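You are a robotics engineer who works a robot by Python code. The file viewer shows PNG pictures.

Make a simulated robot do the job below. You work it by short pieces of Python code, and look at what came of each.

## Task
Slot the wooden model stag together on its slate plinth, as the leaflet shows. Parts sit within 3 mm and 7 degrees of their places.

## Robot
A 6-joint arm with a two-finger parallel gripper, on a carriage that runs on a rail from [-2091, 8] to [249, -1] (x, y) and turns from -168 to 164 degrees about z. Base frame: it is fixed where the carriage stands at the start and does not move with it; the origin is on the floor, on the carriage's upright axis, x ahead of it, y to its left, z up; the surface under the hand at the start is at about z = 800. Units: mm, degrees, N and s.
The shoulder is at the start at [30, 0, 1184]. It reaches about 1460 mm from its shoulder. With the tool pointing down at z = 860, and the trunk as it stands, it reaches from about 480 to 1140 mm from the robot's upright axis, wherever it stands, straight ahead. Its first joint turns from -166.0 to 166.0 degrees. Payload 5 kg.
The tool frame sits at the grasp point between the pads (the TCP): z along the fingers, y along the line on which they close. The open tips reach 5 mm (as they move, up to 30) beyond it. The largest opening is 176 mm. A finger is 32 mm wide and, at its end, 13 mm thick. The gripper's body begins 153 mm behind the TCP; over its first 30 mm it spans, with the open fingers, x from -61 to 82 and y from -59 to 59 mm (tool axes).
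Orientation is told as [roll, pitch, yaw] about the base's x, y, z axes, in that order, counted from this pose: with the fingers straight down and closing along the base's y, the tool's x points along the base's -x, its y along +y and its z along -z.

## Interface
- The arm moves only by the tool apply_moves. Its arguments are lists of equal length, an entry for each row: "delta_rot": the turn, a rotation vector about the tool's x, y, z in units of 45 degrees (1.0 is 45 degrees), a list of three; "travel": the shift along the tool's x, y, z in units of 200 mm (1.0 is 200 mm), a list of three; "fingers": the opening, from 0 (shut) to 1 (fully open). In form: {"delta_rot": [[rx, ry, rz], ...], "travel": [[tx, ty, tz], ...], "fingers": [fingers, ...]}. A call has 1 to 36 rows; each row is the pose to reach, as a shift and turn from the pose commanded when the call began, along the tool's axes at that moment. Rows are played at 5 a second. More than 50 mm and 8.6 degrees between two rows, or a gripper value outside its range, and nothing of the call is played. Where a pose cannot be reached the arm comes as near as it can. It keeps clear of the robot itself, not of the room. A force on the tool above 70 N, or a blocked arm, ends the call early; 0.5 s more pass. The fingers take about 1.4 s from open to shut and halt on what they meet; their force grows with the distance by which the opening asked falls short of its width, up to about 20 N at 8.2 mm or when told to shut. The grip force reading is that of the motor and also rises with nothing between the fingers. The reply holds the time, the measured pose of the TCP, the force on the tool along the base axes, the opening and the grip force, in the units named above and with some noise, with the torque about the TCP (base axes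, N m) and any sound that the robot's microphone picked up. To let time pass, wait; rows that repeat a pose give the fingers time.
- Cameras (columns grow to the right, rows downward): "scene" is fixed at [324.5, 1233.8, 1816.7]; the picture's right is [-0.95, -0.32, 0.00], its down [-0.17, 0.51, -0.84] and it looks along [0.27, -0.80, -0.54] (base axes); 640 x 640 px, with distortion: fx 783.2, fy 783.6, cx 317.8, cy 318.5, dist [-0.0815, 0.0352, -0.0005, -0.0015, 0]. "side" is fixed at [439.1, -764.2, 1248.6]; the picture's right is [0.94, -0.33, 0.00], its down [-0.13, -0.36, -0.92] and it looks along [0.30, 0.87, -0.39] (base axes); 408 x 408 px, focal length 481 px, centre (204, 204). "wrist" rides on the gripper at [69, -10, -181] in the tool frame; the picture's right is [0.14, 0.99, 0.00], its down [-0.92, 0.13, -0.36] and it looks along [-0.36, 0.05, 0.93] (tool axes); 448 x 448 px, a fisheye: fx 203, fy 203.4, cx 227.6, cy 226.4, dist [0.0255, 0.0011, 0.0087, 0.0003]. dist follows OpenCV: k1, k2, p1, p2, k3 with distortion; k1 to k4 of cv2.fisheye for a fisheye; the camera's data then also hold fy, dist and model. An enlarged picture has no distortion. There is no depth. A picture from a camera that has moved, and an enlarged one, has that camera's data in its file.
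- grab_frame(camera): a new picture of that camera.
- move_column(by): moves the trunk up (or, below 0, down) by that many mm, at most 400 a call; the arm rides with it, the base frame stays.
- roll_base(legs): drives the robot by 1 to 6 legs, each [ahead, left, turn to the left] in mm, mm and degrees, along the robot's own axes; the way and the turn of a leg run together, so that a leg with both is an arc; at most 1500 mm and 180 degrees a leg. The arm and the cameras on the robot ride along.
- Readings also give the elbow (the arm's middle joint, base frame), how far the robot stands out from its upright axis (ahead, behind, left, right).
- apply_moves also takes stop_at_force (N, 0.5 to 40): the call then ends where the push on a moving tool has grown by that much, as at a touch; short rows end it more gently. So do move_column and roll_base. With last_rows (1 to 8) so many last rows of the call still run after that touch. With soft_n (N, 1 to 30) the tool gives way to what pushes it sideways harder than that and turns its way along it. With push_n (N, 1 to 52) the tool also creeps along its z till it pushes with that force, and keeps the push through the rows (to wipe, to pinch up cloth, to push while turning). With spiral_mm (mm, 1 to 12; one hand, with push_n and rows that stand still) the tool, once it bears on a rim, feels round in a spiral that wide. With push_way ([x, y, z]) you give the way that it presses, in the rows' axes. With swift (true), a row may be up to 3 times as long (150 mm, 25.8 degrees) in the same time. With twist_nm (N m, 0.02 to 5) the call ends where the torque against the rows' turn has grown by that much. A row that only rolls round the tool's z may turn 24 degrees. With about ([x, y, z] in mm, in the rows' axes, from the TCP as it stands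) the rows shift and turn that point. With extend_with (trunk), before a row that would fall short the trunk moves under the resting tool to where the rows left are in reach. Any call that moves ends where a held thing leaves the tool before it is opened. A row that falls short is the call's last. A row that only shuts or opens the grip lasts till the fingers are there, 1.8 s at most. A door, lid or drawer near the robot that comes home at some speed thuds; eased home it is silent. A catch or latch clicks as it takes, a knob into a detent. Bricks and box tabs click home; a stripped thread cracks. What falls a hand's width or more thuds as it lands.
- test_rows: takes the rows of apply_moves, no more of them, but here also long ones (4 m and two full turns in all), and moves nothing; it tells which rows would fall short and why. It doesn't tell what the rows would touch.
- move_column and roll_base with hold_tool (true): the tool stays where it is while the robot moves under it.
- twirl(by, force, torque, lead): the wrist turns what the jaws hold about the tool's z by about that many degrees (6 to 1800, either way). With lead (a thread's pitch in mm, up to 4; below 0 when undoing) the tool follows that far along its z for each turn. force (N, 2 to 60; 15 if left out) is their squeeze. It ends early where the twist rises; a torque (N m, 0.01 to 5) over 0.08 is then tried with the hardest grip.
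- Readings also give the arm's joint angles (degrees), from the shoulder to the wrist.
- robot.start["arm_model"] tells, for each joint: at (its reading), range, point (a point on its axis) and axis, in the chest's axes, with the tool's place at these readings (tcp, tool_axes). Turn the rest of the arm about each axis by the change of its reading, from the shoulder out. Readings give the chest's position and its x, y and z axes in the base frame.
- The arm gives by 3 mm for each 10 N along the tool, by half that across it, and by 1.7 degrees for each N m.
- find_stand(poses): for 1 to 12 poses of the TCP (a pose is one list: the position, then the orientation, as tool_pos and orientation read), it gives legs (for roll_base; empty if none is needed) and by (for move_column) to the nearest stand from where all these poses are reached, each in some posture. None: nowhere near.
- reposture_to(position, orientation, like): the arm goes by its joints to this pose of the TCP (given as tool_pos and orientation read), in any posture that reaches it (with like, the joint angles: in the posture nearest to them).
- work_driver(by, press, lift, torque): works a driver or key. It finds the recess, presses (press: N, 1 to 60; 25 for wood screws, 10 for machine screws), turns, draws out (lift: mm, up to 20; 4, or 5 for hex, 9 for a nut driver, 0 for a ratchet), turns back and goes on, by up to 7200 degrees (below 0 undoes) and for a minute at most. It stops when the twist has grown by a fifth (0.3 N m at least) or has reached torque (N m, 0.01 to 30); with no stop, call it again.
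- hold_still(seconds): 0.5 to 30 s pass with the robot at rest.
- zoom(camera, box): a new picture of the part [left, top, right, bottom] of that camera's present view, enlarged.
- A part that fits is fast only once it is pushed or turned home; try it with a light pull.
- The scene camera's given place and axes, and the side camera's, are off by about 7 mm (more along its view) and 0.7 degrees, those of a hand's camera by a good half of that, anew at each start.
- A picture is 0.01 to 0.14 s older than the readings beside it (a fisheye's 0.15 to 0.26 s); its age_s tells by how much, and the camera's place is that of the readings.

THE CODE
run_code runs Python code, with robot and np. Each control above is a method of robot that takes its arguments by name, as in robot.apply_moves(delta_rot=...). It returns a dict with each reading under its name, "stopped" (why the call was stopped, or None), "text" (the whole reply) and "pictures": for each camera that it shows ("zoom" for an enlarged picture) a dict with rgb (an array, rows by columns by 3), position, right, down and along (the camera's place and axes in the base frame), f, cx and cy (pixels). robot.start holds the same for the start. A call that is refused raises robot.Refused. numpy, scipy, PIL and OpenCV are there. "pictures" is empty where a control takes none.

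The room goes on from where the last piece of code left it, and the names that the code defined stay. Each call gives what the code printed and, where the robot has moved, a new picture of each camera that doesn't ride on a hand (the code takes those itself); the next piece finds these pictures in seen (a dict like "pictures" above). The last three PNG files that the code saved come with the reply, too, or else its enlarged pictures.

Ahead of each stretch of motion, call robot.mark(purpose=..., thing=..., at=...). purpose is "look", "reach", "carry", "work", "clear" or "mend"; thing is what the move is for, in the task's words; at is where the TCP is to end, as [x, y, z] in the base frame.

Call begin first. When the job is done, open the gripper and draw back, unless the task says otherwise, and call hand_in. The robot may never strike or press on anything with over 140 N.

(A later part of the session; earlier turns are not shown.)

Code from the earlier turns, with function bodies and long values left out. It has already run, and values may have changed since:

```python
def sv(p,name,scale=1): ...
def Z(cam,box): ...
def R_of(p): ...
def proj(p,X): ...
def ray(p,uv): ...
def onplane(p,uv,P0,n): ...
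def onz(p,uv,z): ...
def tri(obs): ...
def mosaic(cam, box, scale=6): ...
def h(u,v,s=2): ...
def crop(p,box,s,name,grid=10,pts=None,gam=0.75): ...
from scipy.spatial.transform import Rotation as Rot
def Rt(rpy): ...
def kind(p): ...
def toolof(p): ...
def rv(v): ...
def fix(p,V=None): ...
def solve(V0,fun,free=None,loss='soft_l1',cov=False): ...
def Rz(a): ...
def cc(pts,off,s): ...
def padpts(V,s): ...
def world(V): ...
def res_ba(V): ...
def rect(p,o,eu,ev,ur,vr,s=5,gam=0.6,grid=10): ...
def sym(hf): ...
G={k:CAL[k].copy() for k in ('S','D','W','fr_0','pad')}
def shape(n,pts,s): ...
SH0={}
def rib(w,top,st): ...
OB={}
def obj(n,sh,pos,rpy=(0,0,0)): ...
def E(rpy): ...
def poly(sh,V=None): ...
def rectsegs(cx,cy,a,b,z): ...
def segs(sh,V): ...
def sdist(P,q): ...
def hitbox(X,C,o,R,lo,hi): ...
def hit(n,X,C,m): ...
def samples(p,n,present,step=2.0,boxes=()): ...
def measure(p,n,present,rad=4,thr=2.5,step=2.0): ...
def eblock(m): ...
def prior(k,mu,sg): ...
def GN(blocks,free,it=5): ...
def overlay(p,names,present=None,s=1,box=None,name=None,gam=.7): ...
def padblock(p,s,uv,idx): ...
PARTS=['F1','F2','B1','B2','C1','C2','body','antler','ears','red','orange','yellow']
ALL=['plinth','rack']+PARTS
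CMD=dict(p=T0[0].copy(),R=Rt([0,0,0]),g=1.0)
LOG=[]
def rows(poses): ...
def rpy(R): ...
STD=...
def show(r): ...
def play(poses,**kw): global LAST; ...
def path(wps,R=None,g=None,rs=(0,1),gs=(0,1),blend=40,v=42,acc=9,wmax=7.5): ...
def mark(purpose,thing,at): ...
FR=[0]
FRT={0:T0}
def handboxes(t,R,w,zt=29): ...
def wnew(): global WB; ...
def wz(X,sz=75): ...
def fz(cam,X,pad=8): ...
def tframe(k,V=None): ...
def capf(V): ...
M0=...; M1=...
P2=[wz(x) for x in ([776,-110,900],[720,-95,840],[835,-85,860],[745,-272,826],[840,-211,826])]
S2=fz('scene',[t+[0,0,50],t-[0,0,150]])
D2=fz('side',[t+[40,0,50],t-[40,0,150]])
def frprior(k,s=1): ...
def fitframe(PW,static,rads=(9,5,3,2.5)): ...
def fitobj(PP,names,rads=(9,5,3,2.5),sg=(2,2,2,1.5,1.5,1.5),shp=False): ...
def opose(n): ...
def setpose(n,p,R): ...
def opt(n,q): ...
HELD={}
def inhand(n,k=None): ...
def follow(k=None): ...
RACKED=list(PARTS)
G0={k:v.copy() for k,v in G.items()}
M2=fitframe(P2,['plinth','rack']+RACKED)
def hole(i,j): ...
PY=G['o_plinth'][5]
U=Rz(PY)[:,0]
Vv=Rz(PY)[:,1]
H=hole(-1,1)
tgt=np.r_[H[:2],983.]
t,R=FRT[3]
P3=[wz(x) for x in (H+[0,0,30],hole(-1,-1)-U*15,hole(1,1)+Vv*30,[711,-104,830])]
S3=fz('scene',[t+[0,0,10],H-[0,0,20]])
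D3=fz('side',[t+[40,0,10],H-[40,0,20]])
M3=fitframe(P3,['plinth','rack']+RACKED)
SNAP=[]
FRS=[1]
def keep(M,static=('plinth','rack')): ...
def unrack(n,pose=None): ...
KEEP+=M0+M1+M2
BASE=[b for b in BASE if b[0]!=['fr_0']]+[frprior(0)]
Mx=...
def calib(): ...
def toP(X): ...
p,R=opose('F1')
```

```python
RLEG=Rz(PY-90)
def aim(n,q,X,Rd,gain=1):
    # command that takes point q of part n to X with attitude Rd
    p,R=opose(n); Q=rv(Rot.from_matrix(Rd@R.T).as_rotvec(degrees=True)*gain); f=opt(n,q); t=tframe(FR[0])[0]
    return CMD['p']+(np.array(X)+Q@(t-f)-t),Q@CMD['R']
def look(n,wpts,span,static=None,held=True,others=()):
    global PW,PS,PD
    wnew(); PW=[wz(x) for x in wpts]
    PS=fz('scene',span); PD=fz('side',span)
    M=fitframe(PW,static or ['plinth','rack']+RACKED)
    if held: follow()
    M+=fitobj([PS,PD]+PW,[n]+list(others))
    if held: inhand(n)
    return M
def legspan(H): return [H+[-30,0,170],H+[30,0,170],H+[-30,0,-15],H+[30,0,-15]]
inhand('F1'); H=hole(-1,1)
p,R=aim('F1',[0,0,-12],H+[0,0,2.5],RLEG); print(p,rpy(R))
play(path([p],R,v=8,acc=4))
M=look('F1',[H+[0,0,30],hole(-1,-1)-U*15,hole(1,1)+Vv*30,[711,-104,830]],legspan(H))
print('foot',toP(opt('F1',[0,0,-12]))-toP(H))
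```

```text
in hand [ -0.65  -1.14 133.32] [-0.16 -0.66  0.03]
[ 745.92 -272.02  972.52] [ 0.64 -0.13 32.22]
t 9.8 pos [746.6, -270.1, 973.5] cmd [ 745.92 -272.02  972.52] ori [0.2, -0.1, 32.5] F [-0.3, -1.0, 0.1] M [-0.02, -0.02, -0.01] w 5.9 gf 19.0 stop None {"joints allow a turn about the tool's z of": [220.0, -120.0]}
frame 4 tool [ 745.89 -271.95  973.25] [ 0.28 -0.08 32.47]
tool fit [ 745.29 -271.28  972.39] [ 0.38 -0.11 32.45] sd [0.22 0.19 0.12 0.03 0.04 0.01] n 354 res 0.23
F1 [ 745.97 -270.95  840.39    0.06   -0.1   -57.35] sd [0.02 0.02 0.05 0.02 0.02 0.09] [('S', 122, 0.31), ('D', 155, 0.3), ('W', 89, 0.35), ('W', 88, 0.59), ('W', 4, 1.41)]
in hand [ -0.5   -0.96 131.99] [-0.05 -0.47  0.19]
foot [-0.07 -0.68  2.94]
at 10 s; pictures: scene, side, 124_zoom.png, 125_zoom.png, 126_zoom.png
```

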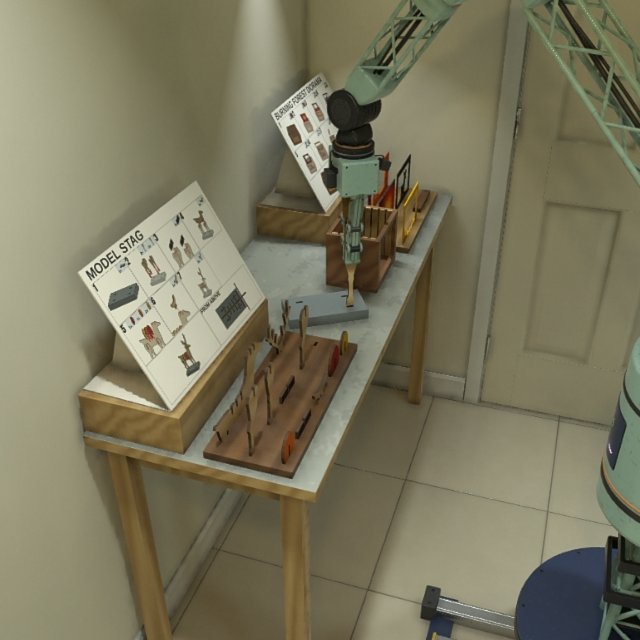

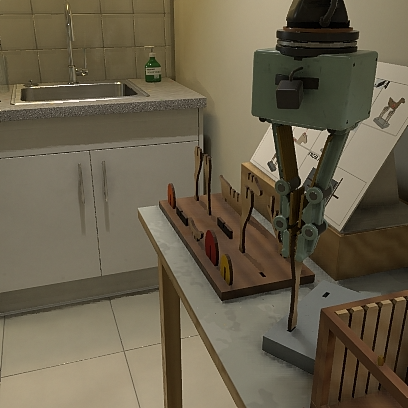

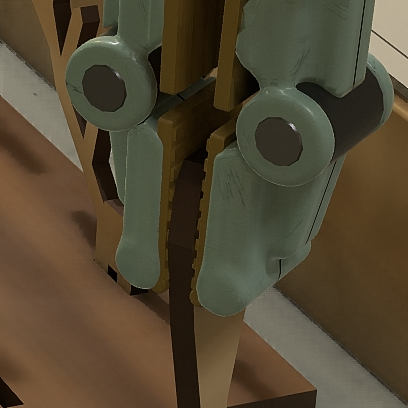

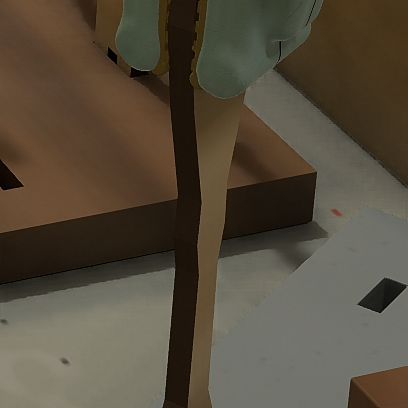

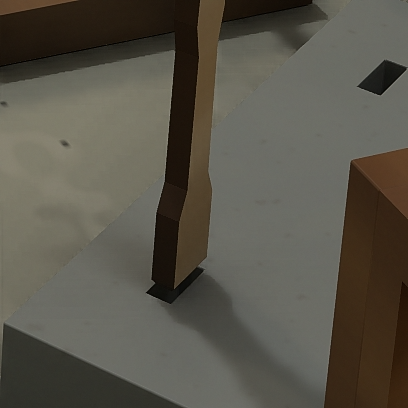

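```python
def down(p0,depth,step=3,first=1.5,R=None):
    R=CMD['R'] if R is None else R
    zs=np.r_[first,np.linspace(first,depth,int(np.ceil((depth-first)/step))+1)[1:]]
    return [(np.array(p0,float)-[0,0,z],R,CMD['g']) for z in zs]
p0=CMD['p']+0.6*Vv
mark('work','front leg',p0-[0,0,20])
r=play(down(p0,27),stop_at_force=12); print(r['text'])
M=look('F1',[H+[0,0,30],hole(-1,-1)-U*15,hole(1,1)+Vv*30,[711,-104,830]],legspan(H))
print('foot',toP(opt('F1',[0,0,-12]))-toP(H))
def panel(names,name='a.png',hh=800):
    ims=[]
    for p in (PW[0],PD,PS):
        ims.append(overlay(p,names,ALL,s=(hh+.5)/p['rgb'].shape[0])[:hh])
    sv(np.hstack(ims),name)
panel(['F1','plinth'])
```

```text
t 12.3 pos [746.8, -270.9, 952.4] cmd [ 746.8 -270.9  952.4] ori [0.4, 0.0, 32.5] F [0.0, -0.2, 1.8] M [-0.04, -0.01, -0.02] w 5.9 gf 18.8 stop stopped in row 10: the force on the tool changed by as much as was asked; the commanded pose now lies on the row's line, as far along as the tool got {"joints allow a turn about the tool's z of": [220.0, -120.0], 'stopped in row 10': "the force on the tool changed by as much as was asked; the commanded pose now lies on the row's line, as far along as the tool got"}
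t: 12.3
tool_pos: [746.8, -270.9, 952.4]
orientation: [0.4, 0.0, 32.5]
wrist_force: [0.0, -0.2, 1.8]
moment: [-0.04, -0.01, -0.02]
gripper_width: 5.9
grasp_force: 18.8
joint angles: [20.9, 41.0, 0.0, 103.9, 0.4, 35.4, -53.7]
elbow: [458.8, -159.7, 1643.6]
joints allow a turn about the tool's z of: [220.0, -120.0]
trunk travel left (down, up): [-152.0, 198.0]
robot x, y, heading: [-2.7, -1.0, 0.2]
stands out: [817.0, 2322.0, 351.0, 344.0]
chest position: [-0.1, -0.3, 1184.9]
chest axes: [[1.0, 0.0, 0.0], [0.0, 1.0, 0.0], [0.0, 0.0, 1.0]]
stopped in row 10: the force on the tool changed by as much as was asked; the commanded pose now lies on the row's line, as far along as the tool got
frame 5 tool [ 745.04 -271.36  952.45] [ 0.34 -0.07 32.5 ]
tool fit [ 745.35 -271.24  952.74] [ 0.32 -0.13 32.48] sd [0.2  0.21 0.12 0.04 0.04 0.01] n 349 res 0.28
F1 [ 745.46 -270.37  820.24   -0.15    0.29  -57.36] sd [0.02 0.03 0.05 0.02 0.01 0.09] [('S', 90, 0.25), ('D', 146, 0.29), ('W', 85, 0.59), ('W', 78, 0.3), ('W', 7, 0.58)]
in hand [ -0.26  -0.08 132.51] [-0.28 -0.04  0.16]
foot [ -0.24   0.17 -17.21]
at 12 s; pictures: scene, side, a.png
```

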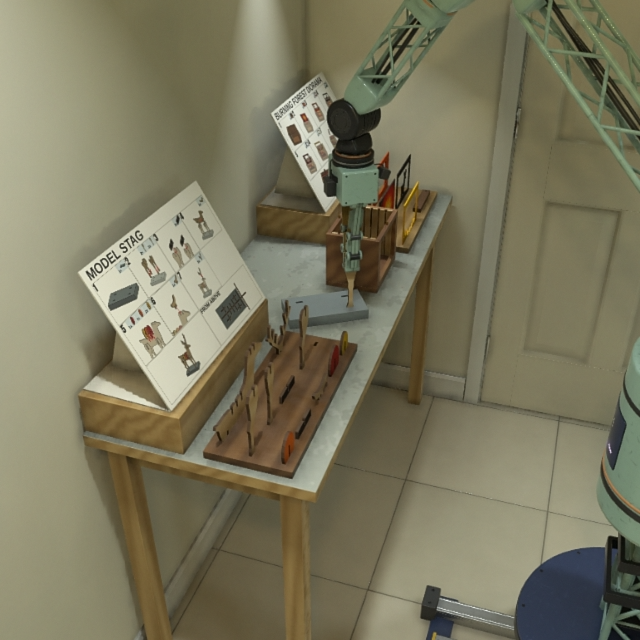

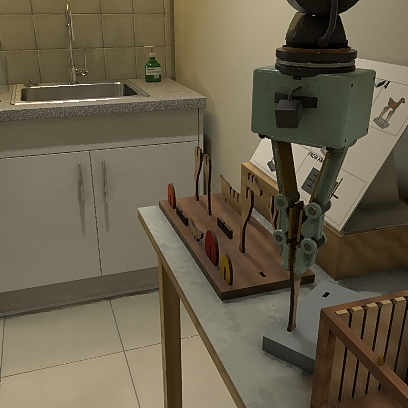

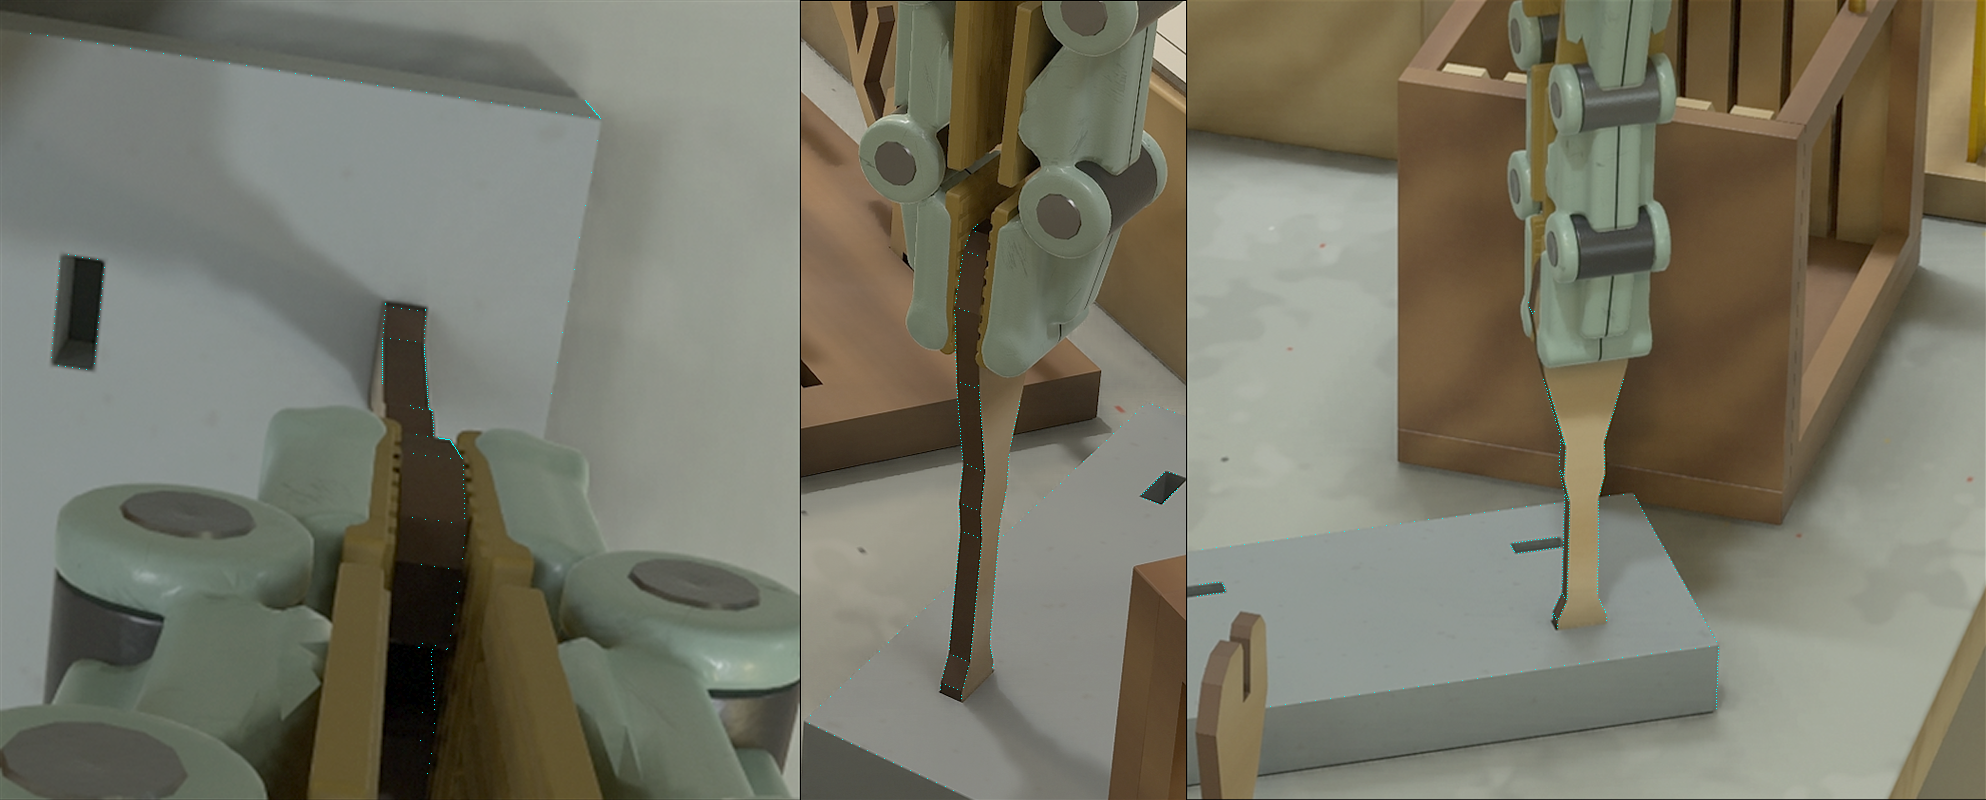

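```python
def play(poses,**kw):
    global LAST
    r=robot.apply_moves(**rows(poses),**kw); LAST=r; LOG.append(r)
    if r['stopped']:
        P=np.array([CMD['p']]+[p for p,R,g in poses]); tt=np.linspace(0,len(P)-1,400); Q=np.stack([np.interp(tt,np.arange(len(P)),P[:,j]) for j in range(3)],1)
        i=np.argmin(np.linalg.norm((Q-r['tool_pos'])*[.2,.2,1],axis=1)); k=max(0,int(np.ceil(tt[i]))-1)
        CMD.update(p=Q[i].copy(),R=poses[k][1].copy(),g=poses[k][2])
    else: CMD.update(p=np.array(poses[-1][0],float),R=poses[-1][1].copy(),g=poses[-1][2])
    show(r); return r
def show(r):
    print('t',r['t'],'pos',r['tool_pos'],'cmd',CMD['p'],'ori',r['orientation'],'F',r['wrist_force'],'M',r['moment'],'w',r['gripper_width'],'gf',r['grasp_force'],'stop',(r['stopped'] or '')[:200],{k:v for k,v in r.items() if k not in STD and not k.startswith(('joints allow','stopped'))})
CMD['p']=np.r_[p0[:2],952.3]
s_=800.5/448; s=G['sh_plinth']
for d in (15,17,19,21): print(d,proj(fix(PW[0]),opt('plinth',[-s[2]+s[4],-s[3]-s[5],-d]))[0])
crop(PW[0],[15,130,75,220],10,'a.png',gam=.5)
zc=CMD['p'].copy()
r=play([(zc-[0,0,z],CMD['R'],0) for z in (2,4,5.5,5.5,5.5)])
r=play([(zc+[0,0,z],CMD['R'],0) for z in (-2,0.5,2,2,2)])
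M=look('F1',[H+[0,0,30],hole(-1,-1)-U*15,hole(1,1)+Vv*30,[711,-104,830]],legspan(H))
print('foot',toP(opt('F1',[0,0,-12]))-toP(H))
```

```text
15 [ 35.67 191.53]
17 [ 36.64 189.96]
19 [ 37.61 188.42]
21 [ 38.56 186.89]
t 13.4 pos [746.6, -271.2, 952.3] cmd [ 745.6  -271.51  946.8 ] ori [0.2, -0.1, 32.5] F [-0.4, 0.2, 13.1] M [0.02, -0.04, -0.02] w 5.9 gf 18.9 stop  {'mean force': [-0.05, -0.11, 12.25]}
t 14.5 pos [745.9, -271.3, 955.4] cmd [ 745.6  -271.51  954.3 ] ori [0.6, -0.2, 32.0] F [-0.4, -0.7, 0.4] M [-0.07, 0.0, 0.0] w 5.9 gf 19.6 stop  {'mean force': [0.25, -0.59, -0.14]}
frame 6 tool [ 746.01 -271.78  954.45] [ 0.69 -0.18 32.03]
tool fit [ 745.19 -271.07  953.81] [ 0.56 -0.22 31.95] sd [0.2  0.21 0.13 0.04 0.04 0.01] n 349 res 0.26
F1 [ 745.63 -270.07  821.48    0.04    0.26  -57.73] sd [0.02 0.03 0.05 0.02 0.02 0.1 ] [('S', 92, 0.28), ('D', 134, 0.37), ('W', 78, 0.41), ('W', 76, 0.56), ('W', 5, 0.76)]
in hand [ -0.41  -0.66 132.34] [-0.18 -0.3   0.32]
foot [  0.11   0.33 -15.97]
at 15 s; pictures: scene, side, a.png
```

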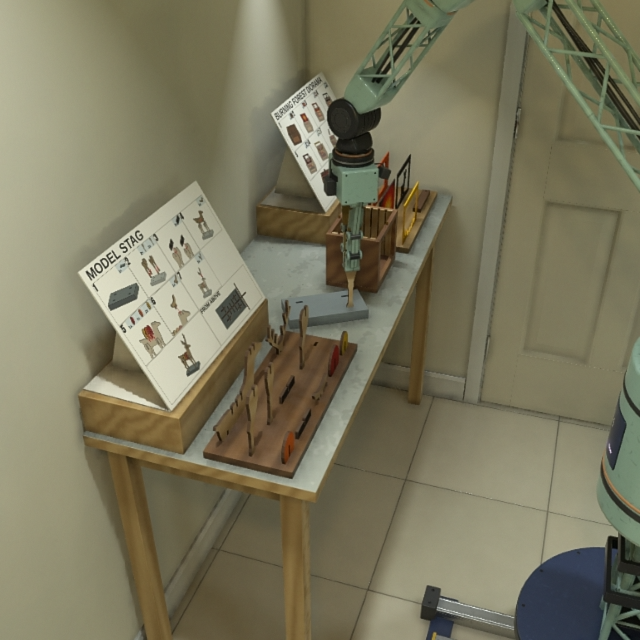

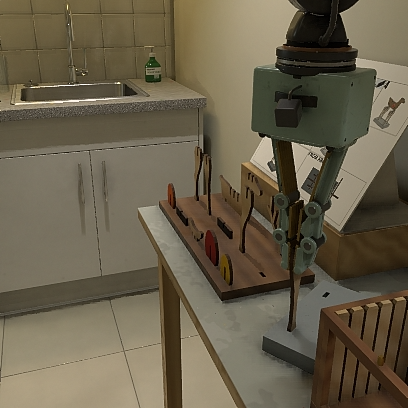

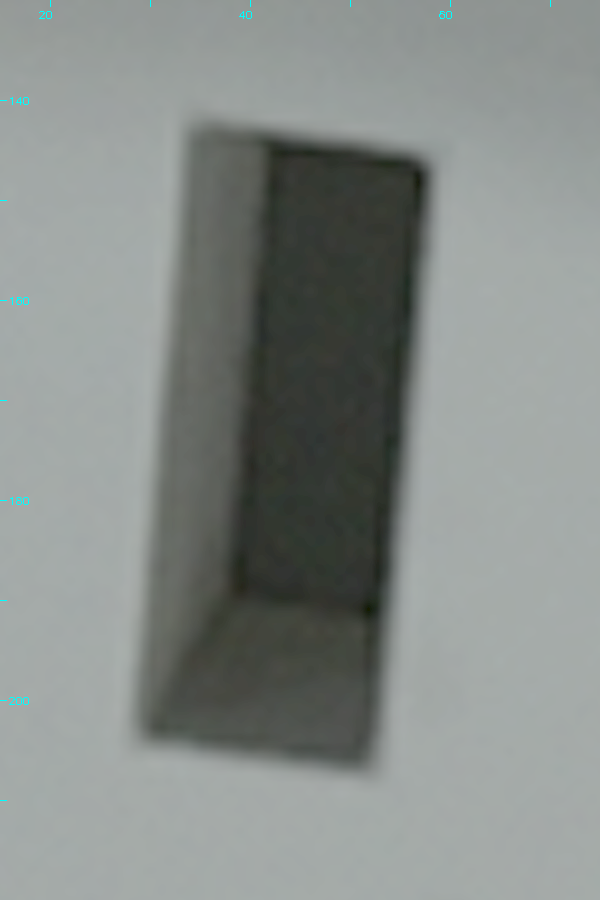

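```python
mark('work','front leg',zc)
r=play([(zc-[0,0,z],CMD['R'],0) for z in (1,4,7,9,9,9)])
M=look('F1',[H+[0,0,30],hole(-1,-1)-U*15,hole(1,1)+Vv*30,[711,-104,830]],legspan(H))
print('foot',toP(opt('F1',[0,0,-12]))-toP(H)); panel(['F1','plinth'],hh=500)
```

```text
t 15.8 pos [746.6, -273.0, 950.4] cmd [ 745.6  -271.51  943.3 ] ori [0.6, -0.3, 32.0] F [0.4, -0.2, 17.1] M [0.02, -0.03, -0.01] w 5.9 gf 19.0 stop  {'mean force': [0.44, -0.35, 16.64]}
frame 7 tool [ 745.92 -272.13  950.14] [ 0.58 -0.35 32.09]
tool fit [ 745.36 -271.85  950.79] [ 0.59 -0.42 31.99] sd [0.19 0.21 0.13 0.04 0.04 0.01] n 350 res 0.29
F1 [ 745.79 -270.14  820.13    0.19    0.88  -58.06] sd [0.02 0.03 0.05 0.02 0.02 0.12] [('S', 85, 0.32), ('D', 143, 0.56), ('W', 71, 1.24), ('W', 72, 0.77)]
in hand [ -0.31  -0.13 130.67] [-0.23  0.29 -0.05]
foot [  0.23   0.31 -17.32]
at 16 s; pictures: scene, side, a.png
```

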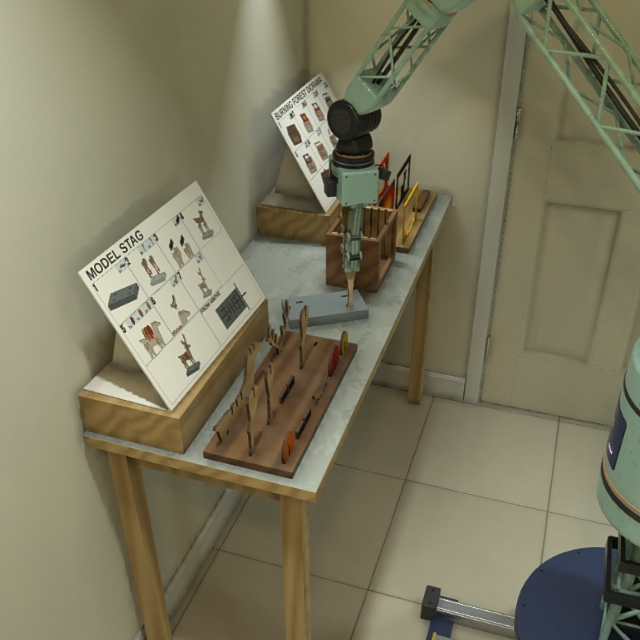

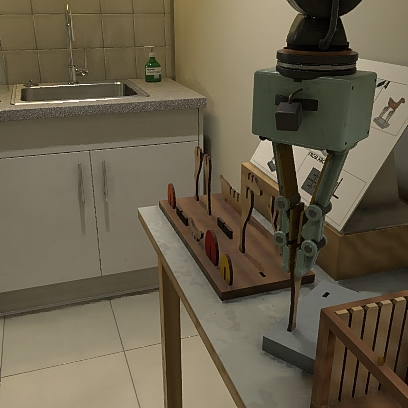

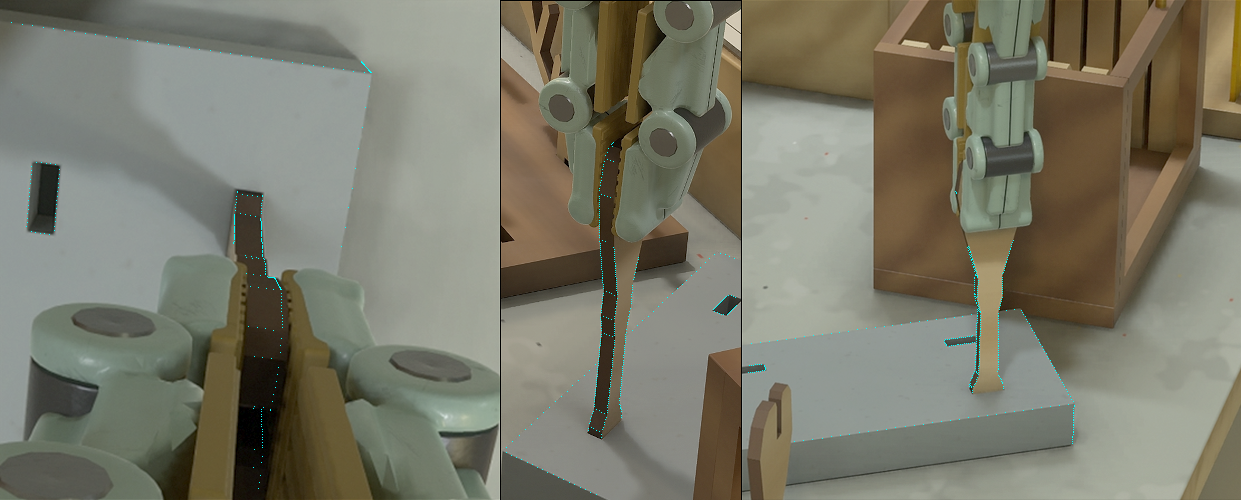

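```python
RG=Rt([0,0,90])   # tool axes in the part's frame
def grasp(n,q): p,R=opose(n); return opt(n,q),R@RG
mark('clear','front leg',np.r_[CMD['p'][:2],1000])
pu=np.r_[CMD['p'][:2],950.3]
play([(pu,CMD['R'],0),(pu,CMD['R'],.15)])
gp,gR=grasp('B1',[0,-13,132]); gR=E([G['o_B1'][3],0,0])@RG; pre=gp-gR[:,2]*47
mark('reach','hind leg',gp)
play(path([pu+[0,0,80],gp-gR[:,2]*80,pre],gR,rs=(.2,.92),blend=[35,28]))
wnew(); PW=[wz(x) for x in ([776,-30,900],[711,-60,840],[835,-85,860],[745,-272,880],[840,-211,826])]
M=fitframe(PW,['plinth','rack']+RACKED); print(pre,rpy(gR))
PS=fz('scene',legspan(H)); PD=fz('side',legspan(H)); M+=fitobj([PS,PD,PW[3]],['F1'],rads=(12,8,5,3,2.5)); keep(M)
print('top',toP(opt('F1',[0,0,137]))-toP(H)); panel(['F1','B1','plinth'],hh=700)
```

```text
t 16.7 pos [746.6, -271.4, 952.2] cmd [ 745.6  -271.51  950.3 ] ori [0.6, -0.3, 32.0] F [-0.1, 0.5, -0.7] M [0.0, 0.01, 0.02] w 26.1 gf 0.1 stop  {}
t 20.2 pos [777.7, -37.9, 996.2] cmd [777.09 -39.71 995.49] ori [0.0, -2.4, 90.1] F [-0.3, -0.3, -0.3] M [-0.01, -0.02, 0.03] w 26.1 gf 0.0 stop  {}
frame 8 tool [776.56 -38.15 996.21] [ 0.02 -2.45 90.07]
tool fit [777.41 -39.65 995.7 ] [ 0.1  -2.27 89.94] sd [0.04 0.06 0.03 0.01 0.01 0.01] n 996 res 0.39
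[777.09 -39.71 995.49] [ 0.   -2.64 90.  ]
F1 [ 745.5  -270.59  820.16   -0.06    1.31  -57.69] sd [0.02 0.04 0.02 0.02 0.02 0.05] [('S', 165, 0.27), ('D', 222, 0.15), ('W', 201, 0.24)]
top [ -0.13  -3.25 131.68]
at 20 s; pictures: scene, side, a.png
```

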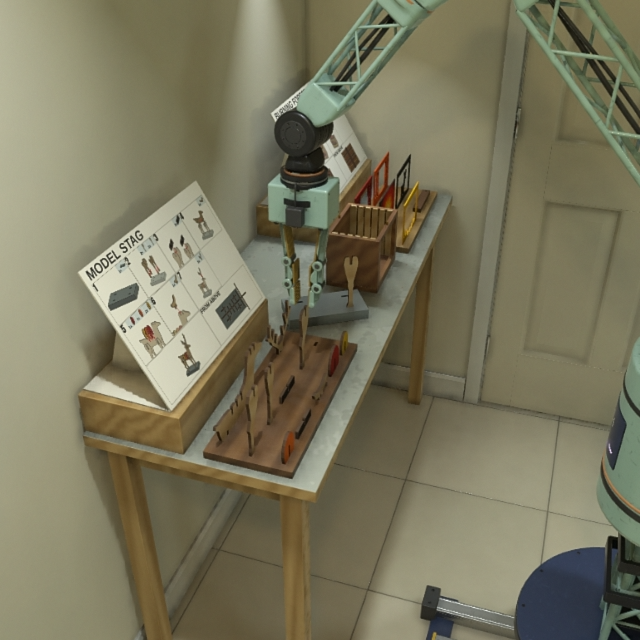

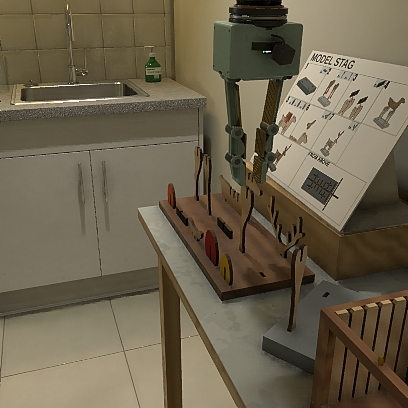

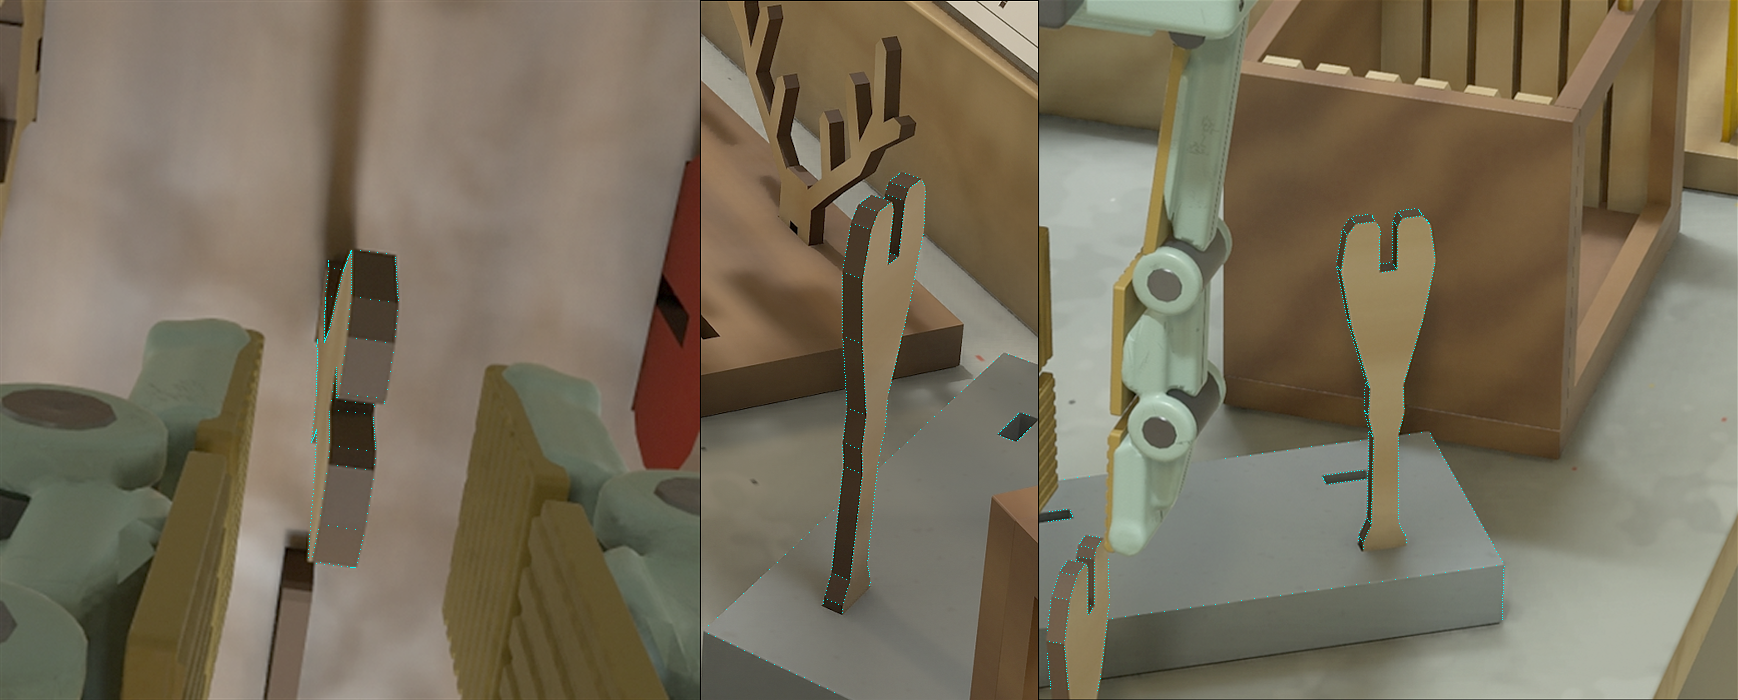

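```python
def take(n,gp,gR=None,g=0.0):
    t,R=tframe(FR[0]); tgt=gp+0.7*(CMD['p']-t)
    ps=path([tgt],gR); ps+=[(tgt,ps[-1][1],g)]
    r=play(ps); p,Q=opose(n); R=CMD['R']; HELD.update(n=n,p=R.T@(p-gp),R=R.T@Q); unrack(n); return r
r=take('B1',gp)
assert 4<r['gripper_width']<7
H=hole(1,-1); tgt=H+RLEG@[0,-13,144+6]
mark('carry','hind leg',tgt-[0,0,23])
play(path([CMD['p']-gR[:,2]*55,[790,-150,1005],np.r_[tgt[:2],1003],tgt],RLEG@RG,rs=(.25,.92),blend=[32,50,20]))
WPT=[H+[0,0,30],hole(1,1)+Vv*15,hole(-1,-1)+Vv*20,[842,-100,850]]
M=look('B1',WPT,legspan(H))
print('foot',toP(opt('B1',[0,0,-12]))-toP(H)); panel(['B1','plinth']); print(G['sh_hind'][[0,1,-2,-1]])
```

```text
t 22.2 pos [777.1, -38.2, 949.5] cmd [776.86 -37.59 948.39] ori [0.0, -2.6, 90.0] F [-0.7, 0.0, 0.4] M [0.0, -0.02, -0.01] w 5.9 gf 18.8 stop  {}
t 25.6 pos [853.5, -259.8, 975.8] cmd [ 854.42 -258.03  975.47] ori [0.1, -0.2, 32.4] F [0.4, -0.1, -0.7] M [-0.03, 0.02, 0.03] w 5.9 gf 19.4 stop  {}
frame 9 tool [ 854.54 -259.51  973.84] [ 0.05 -0.11 32.35]
tool fit [ 853.13 -260.18  976.31] [ 0.21 -0.11 32.36] sd [0.12 0.17 0.08 0.03 0.02 0.01] n 447 res 0.28
B1 [ 865.61 -251.72  842.95    0.36    0.07  -57.59] sd [0.02 0.03 0.04 0.02 0.02 0.06] [('S', 115, 0.37), ('D', 165, 0.26), ('W', 39, 0.86), ('W', 34, 0.83)]
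in hand [-14.81  -0.03 133.39] [ 0.25 -0.14  0.05]
foot [-0.09 -0.64  5.48]
[[  8.   -12.35]
 [  7.61   8.67]
 [ -8.37   8.6 ]
 [ -8.4  -12.34]]
at 26 s; pictures: scene, side
```

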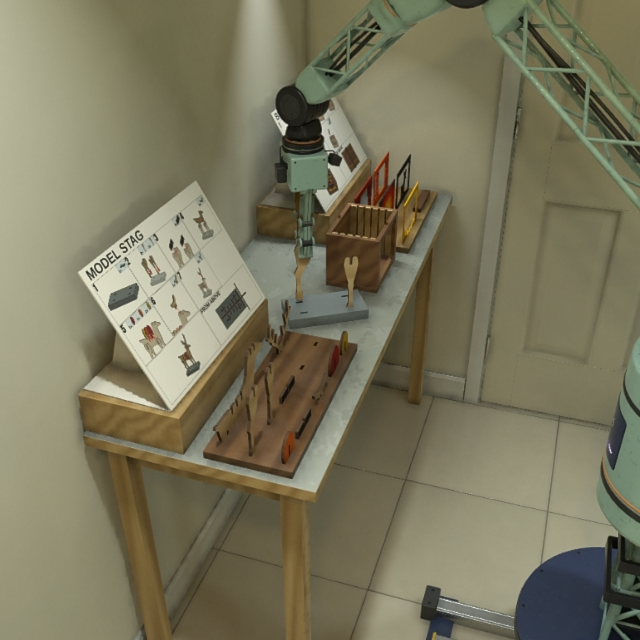

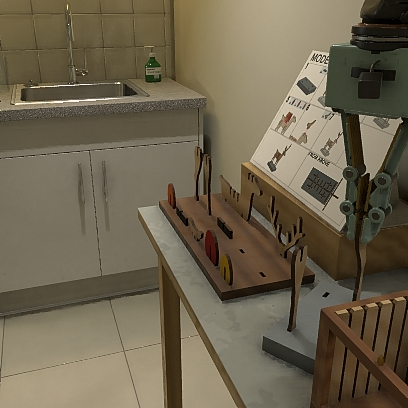

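View /workdir/runs/start0/a.png

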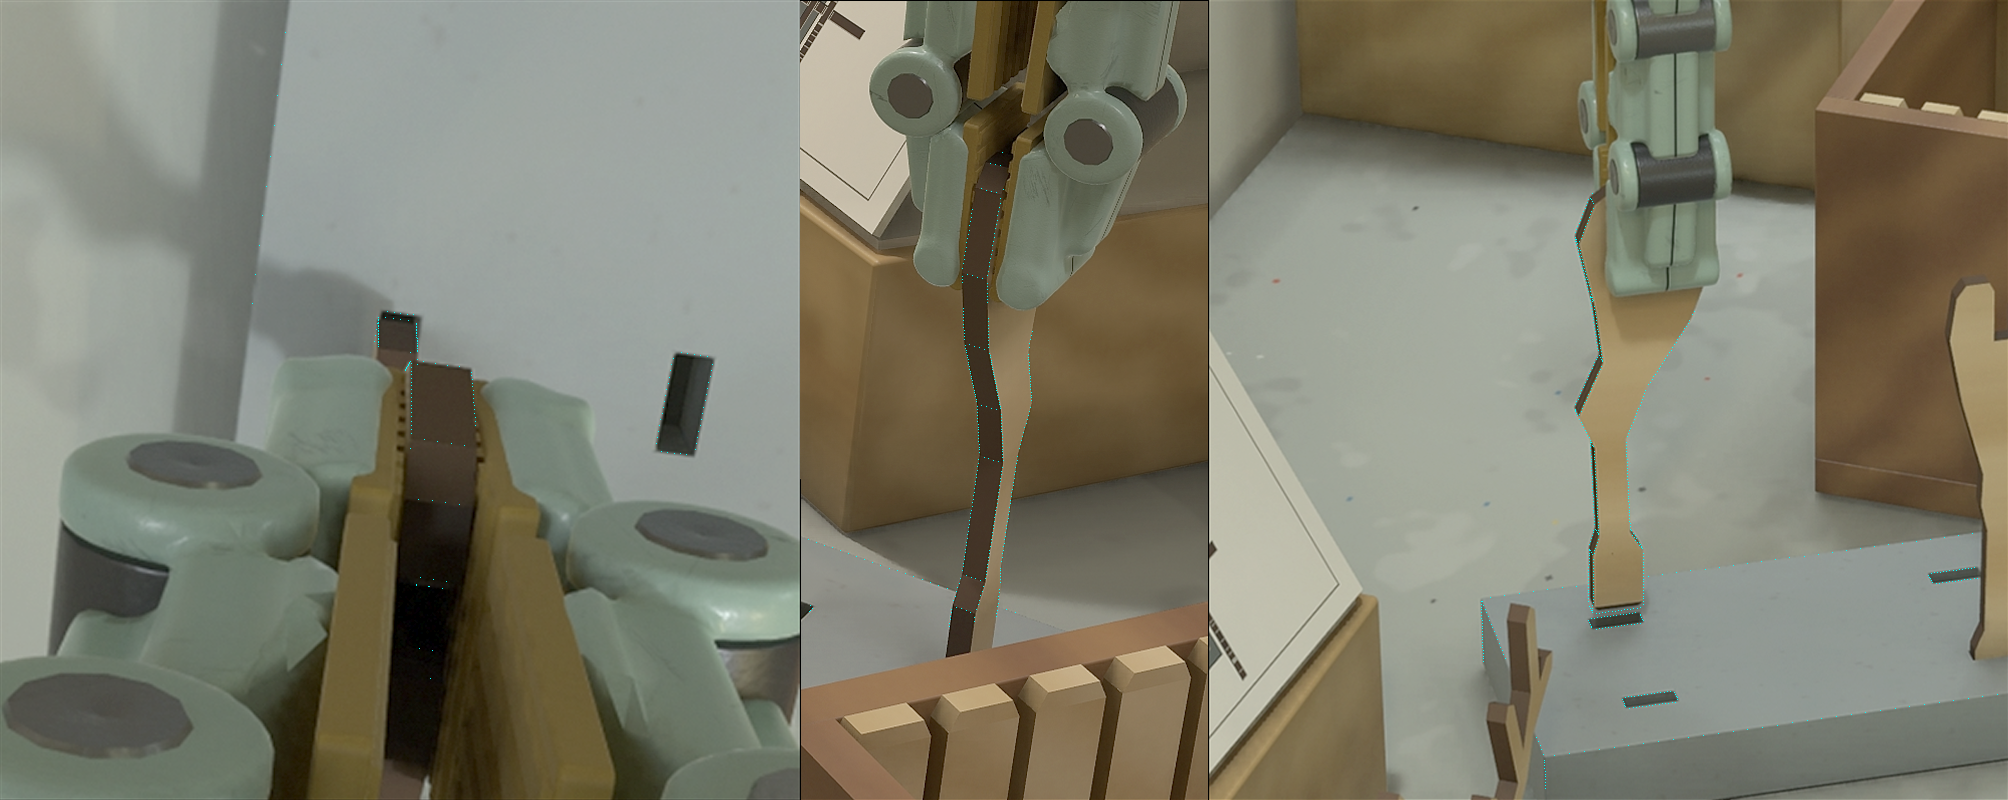

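```python
def panel(names,name='a.png',hh=700):
    im=np.hstack([overlay(p,names,ALL,s=(hh+.5)/p['rgb'].shape[0])[:hh] for p in (PW[0],PD,PS)])
    sv(im,name,min(1,1900/im.shape[1]))
keep(M)
p0=CMD['p']+0.6*Vv+0.3*U
mark('work','hind leg',p0-[0,0,23])
r=play(down(p0,28,first=2),stop_at_force=10)
M=look('B1',WPT,legspan(H))
print('foot',toP(opt('B1',[0,0,-12]))-toP(H),'top',toP(opt('B1',[0,-14.1,137]))-toP(H)); panel(['B1','plinth'])
```

```text
t 27.2 pos [853.8, -256.9, 970.3] cmd [ 854.36 -257.36  970.28] ori [0.2, -0.1, 32.4] F [-0.3, 0.1, 0.6] M [0.0, 0.03, -0.05] w 5.9 gf 19.3 stop stopped in row 5: the force on the tool changed by as much as was asked; the commanded pose now lies on the row's line, as far along as the tool got {}
frame 10 tool [ 854.58 -257.68  969.47] [ 0.21 -0.11 32.37]
tool fit [ 852.94 -257.59  970.05] [ 0.19 -0.12 32.4 ] sd [0.12 0.17 0.08 0.03 0.02 0.01] n 431 res 0.27
B1 [ 864.7  -248.87  837.92    0.26    0.45  -57.59] sd [0.02 0.03 0.04 0.02 0.02 0.06] [('S', 110, 0.36), ('D', 164, 0.13), ('W', 55, 0.32), ('W', 42, 0.31)]
in hand [-14.33   0.63 132.16] [0.14 0.27 0.01]
foot [0.64 2.33 0.45] top [-14.12   1.12 149.38]
at 27 s; pictures: scene, side, a.png
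```

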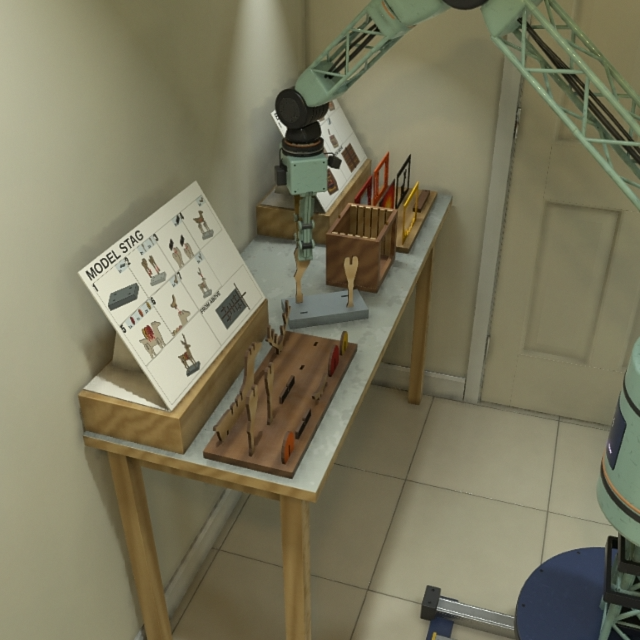

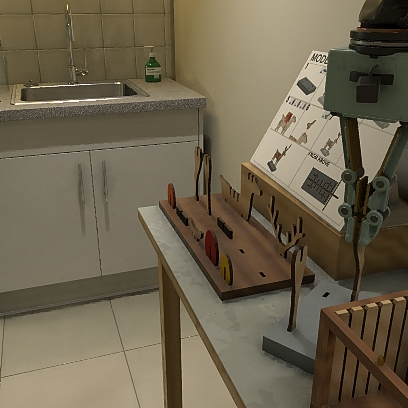

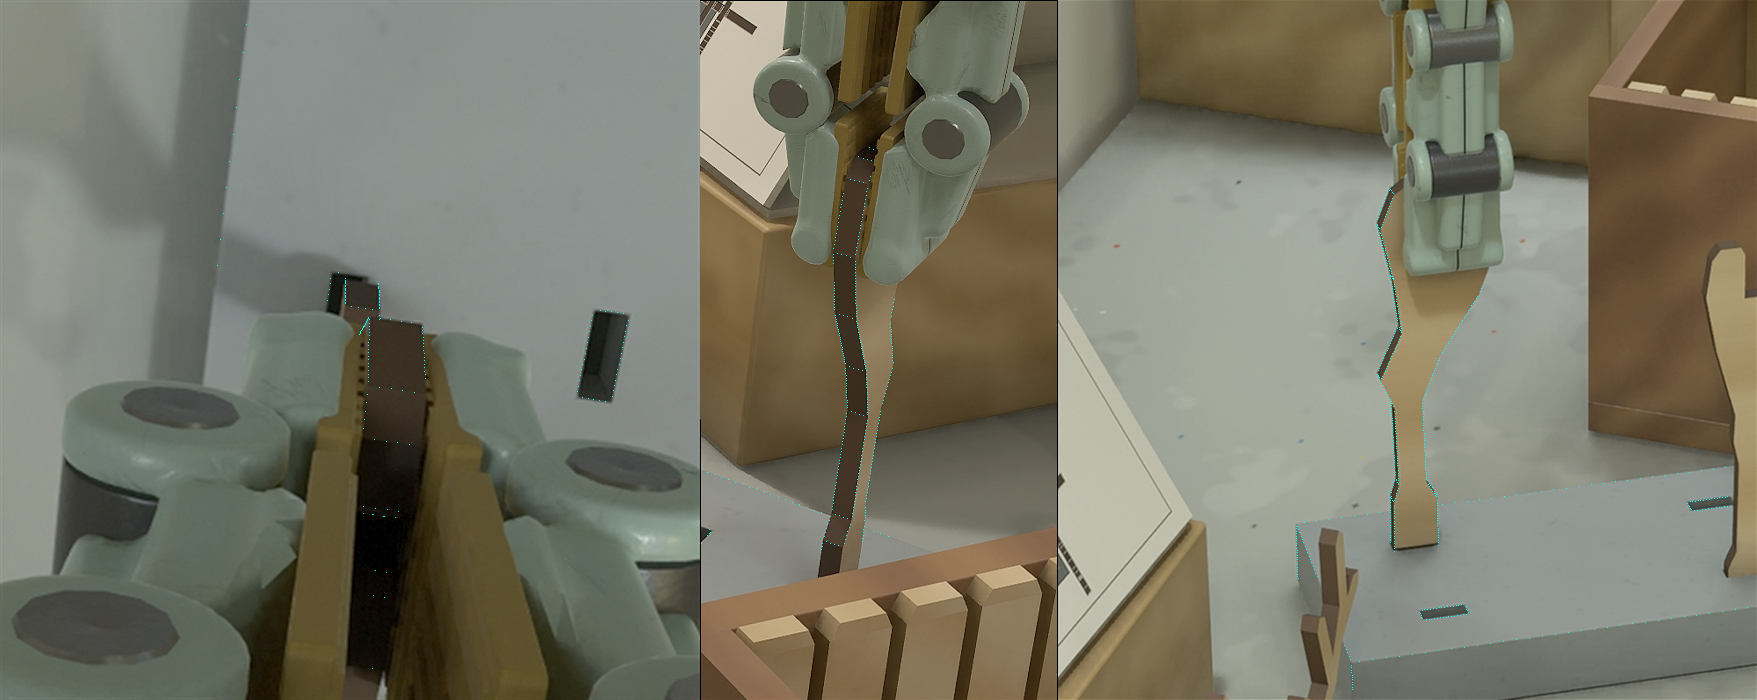

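```python
mark('mend','hind leg',CMD['p']-[0,0,18])
d=-2.0*Vv-0.4*U; c=CMD['p'].copy()
r=play([(c+d*k+[0,0,z],CMD['R'],0) for k,z in ((.2,.8),(.6,1),(.9,1),(1,1))]); print(r['joint angles'])
M=look('B1',WPT,legspan(H))
print('foot',toP(opt('B1',[0,-.3,-12]))-toP(H),'top',toP(opt('B1',[0,-14.1,137]))-toP(H)); panel(['B1','plinth'],hh=450)
```

```text
t 28.1 pos [854.1, -259.2, 972.9] cmd [ 855.09 -259.27  971.28] ori [0.2, -0.2, 32.4] F [-0.3, 0.0, -0.8] M [0.03, 0.03, 0.01] w 5.9 gf 19.2 stop  {}
[17.5, 46.0, 0.0, 88.7, 0.4, 45.4, -50.2]
frame 11 tool [ 854.06 -258.88  971.15] [ 0.1  -0.11 32.36]
tool fit [ 853.29 -258.26  971.26] [ 0.09 -0.14 32.39] sd [0.12 0.17 0.08 0.03 0.02 0.01] n 430 res 0.28
B1 [ 865.13 -249.97  839.19    0.21    0.45  -57.63] sd [0.02 0.03 0.04 0.02 0.02 0.06] [('S', 117, 0.36), ('D', 155, 0.16), ('W', 35, 0.68), ('W', 30, 0.65)]
in hand [-14.13   0.46 132.1 ] [ 0.07  0.36 -0.02]
foot [0.1  1.17 1.72] top [-14.22  -0.01 150.67]
at 28 s; pictures: scene, side, a.png
```

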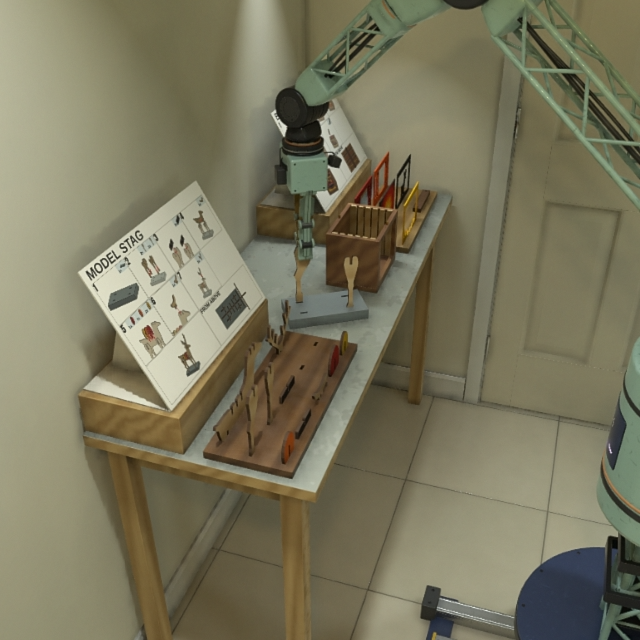

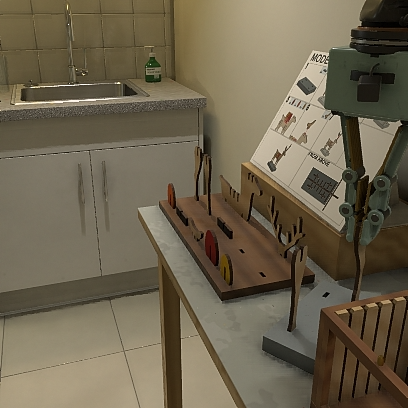

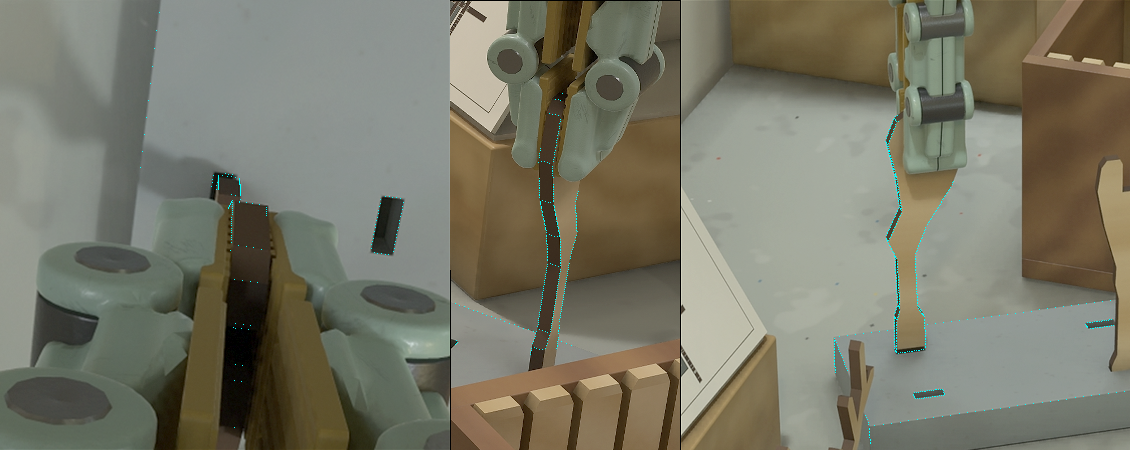

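```python
p0=CMD['p']-1.1*Vv
mark('work','hind leg',p0-[0,0,19])
r=play(down(p0,24,first=.5),stop_at_force=7)
M=look('B1',WPT,legspan(H))
print('foot',toP(opt('B1',[0,-.3,-12]))-toP(H),'top',toP(opt('B1',[0,-14.1,137]))-toP(H)); panel(['B1','plinth'],hh=500)
```

```text
t 30.6 pos [855.2, -260.9, 952.2] cmd [ 855.68 -260.2   952.18] ori [0.2, -0.1, 32.4] F [0.1, 0.4, 0.6] M [-0.04, 0.01, 0.01] w 5.9 gf 18.5 stop stopped in row 9: the force on the tool changed by as much as was asked; the commanded pose now lies on the row's line, as far along as the tool got {}
frame 12 tool [ 856.3  -259.18  952.31] [ 0.19 -0.14 32.35]
tool fit [ 854.23 -259.22  952.17] [ 0.12 -0.16 32.38] sd [0.11 0.16 0.08 0.03 0.02 0.01] n 422 res 0.28
B1 [ 865.71 -250.72  820.06    0.05    0.49  -57.71] sd [0.03 0.04 0.05 0.03 0.03 0.08] [('S', 87, 0.29), ('D', 139, 0.15), ('W', 42, 0.36), ('W', 12, 0.14)]
in hand [-13.88   0.75 132.14] [-0.11  0.36 -0.09]
foot [  0.15   0.24 -17.41] top [-13.75  -1.04 131.58]
at 31 s; pictures: scene, side, a.png
```

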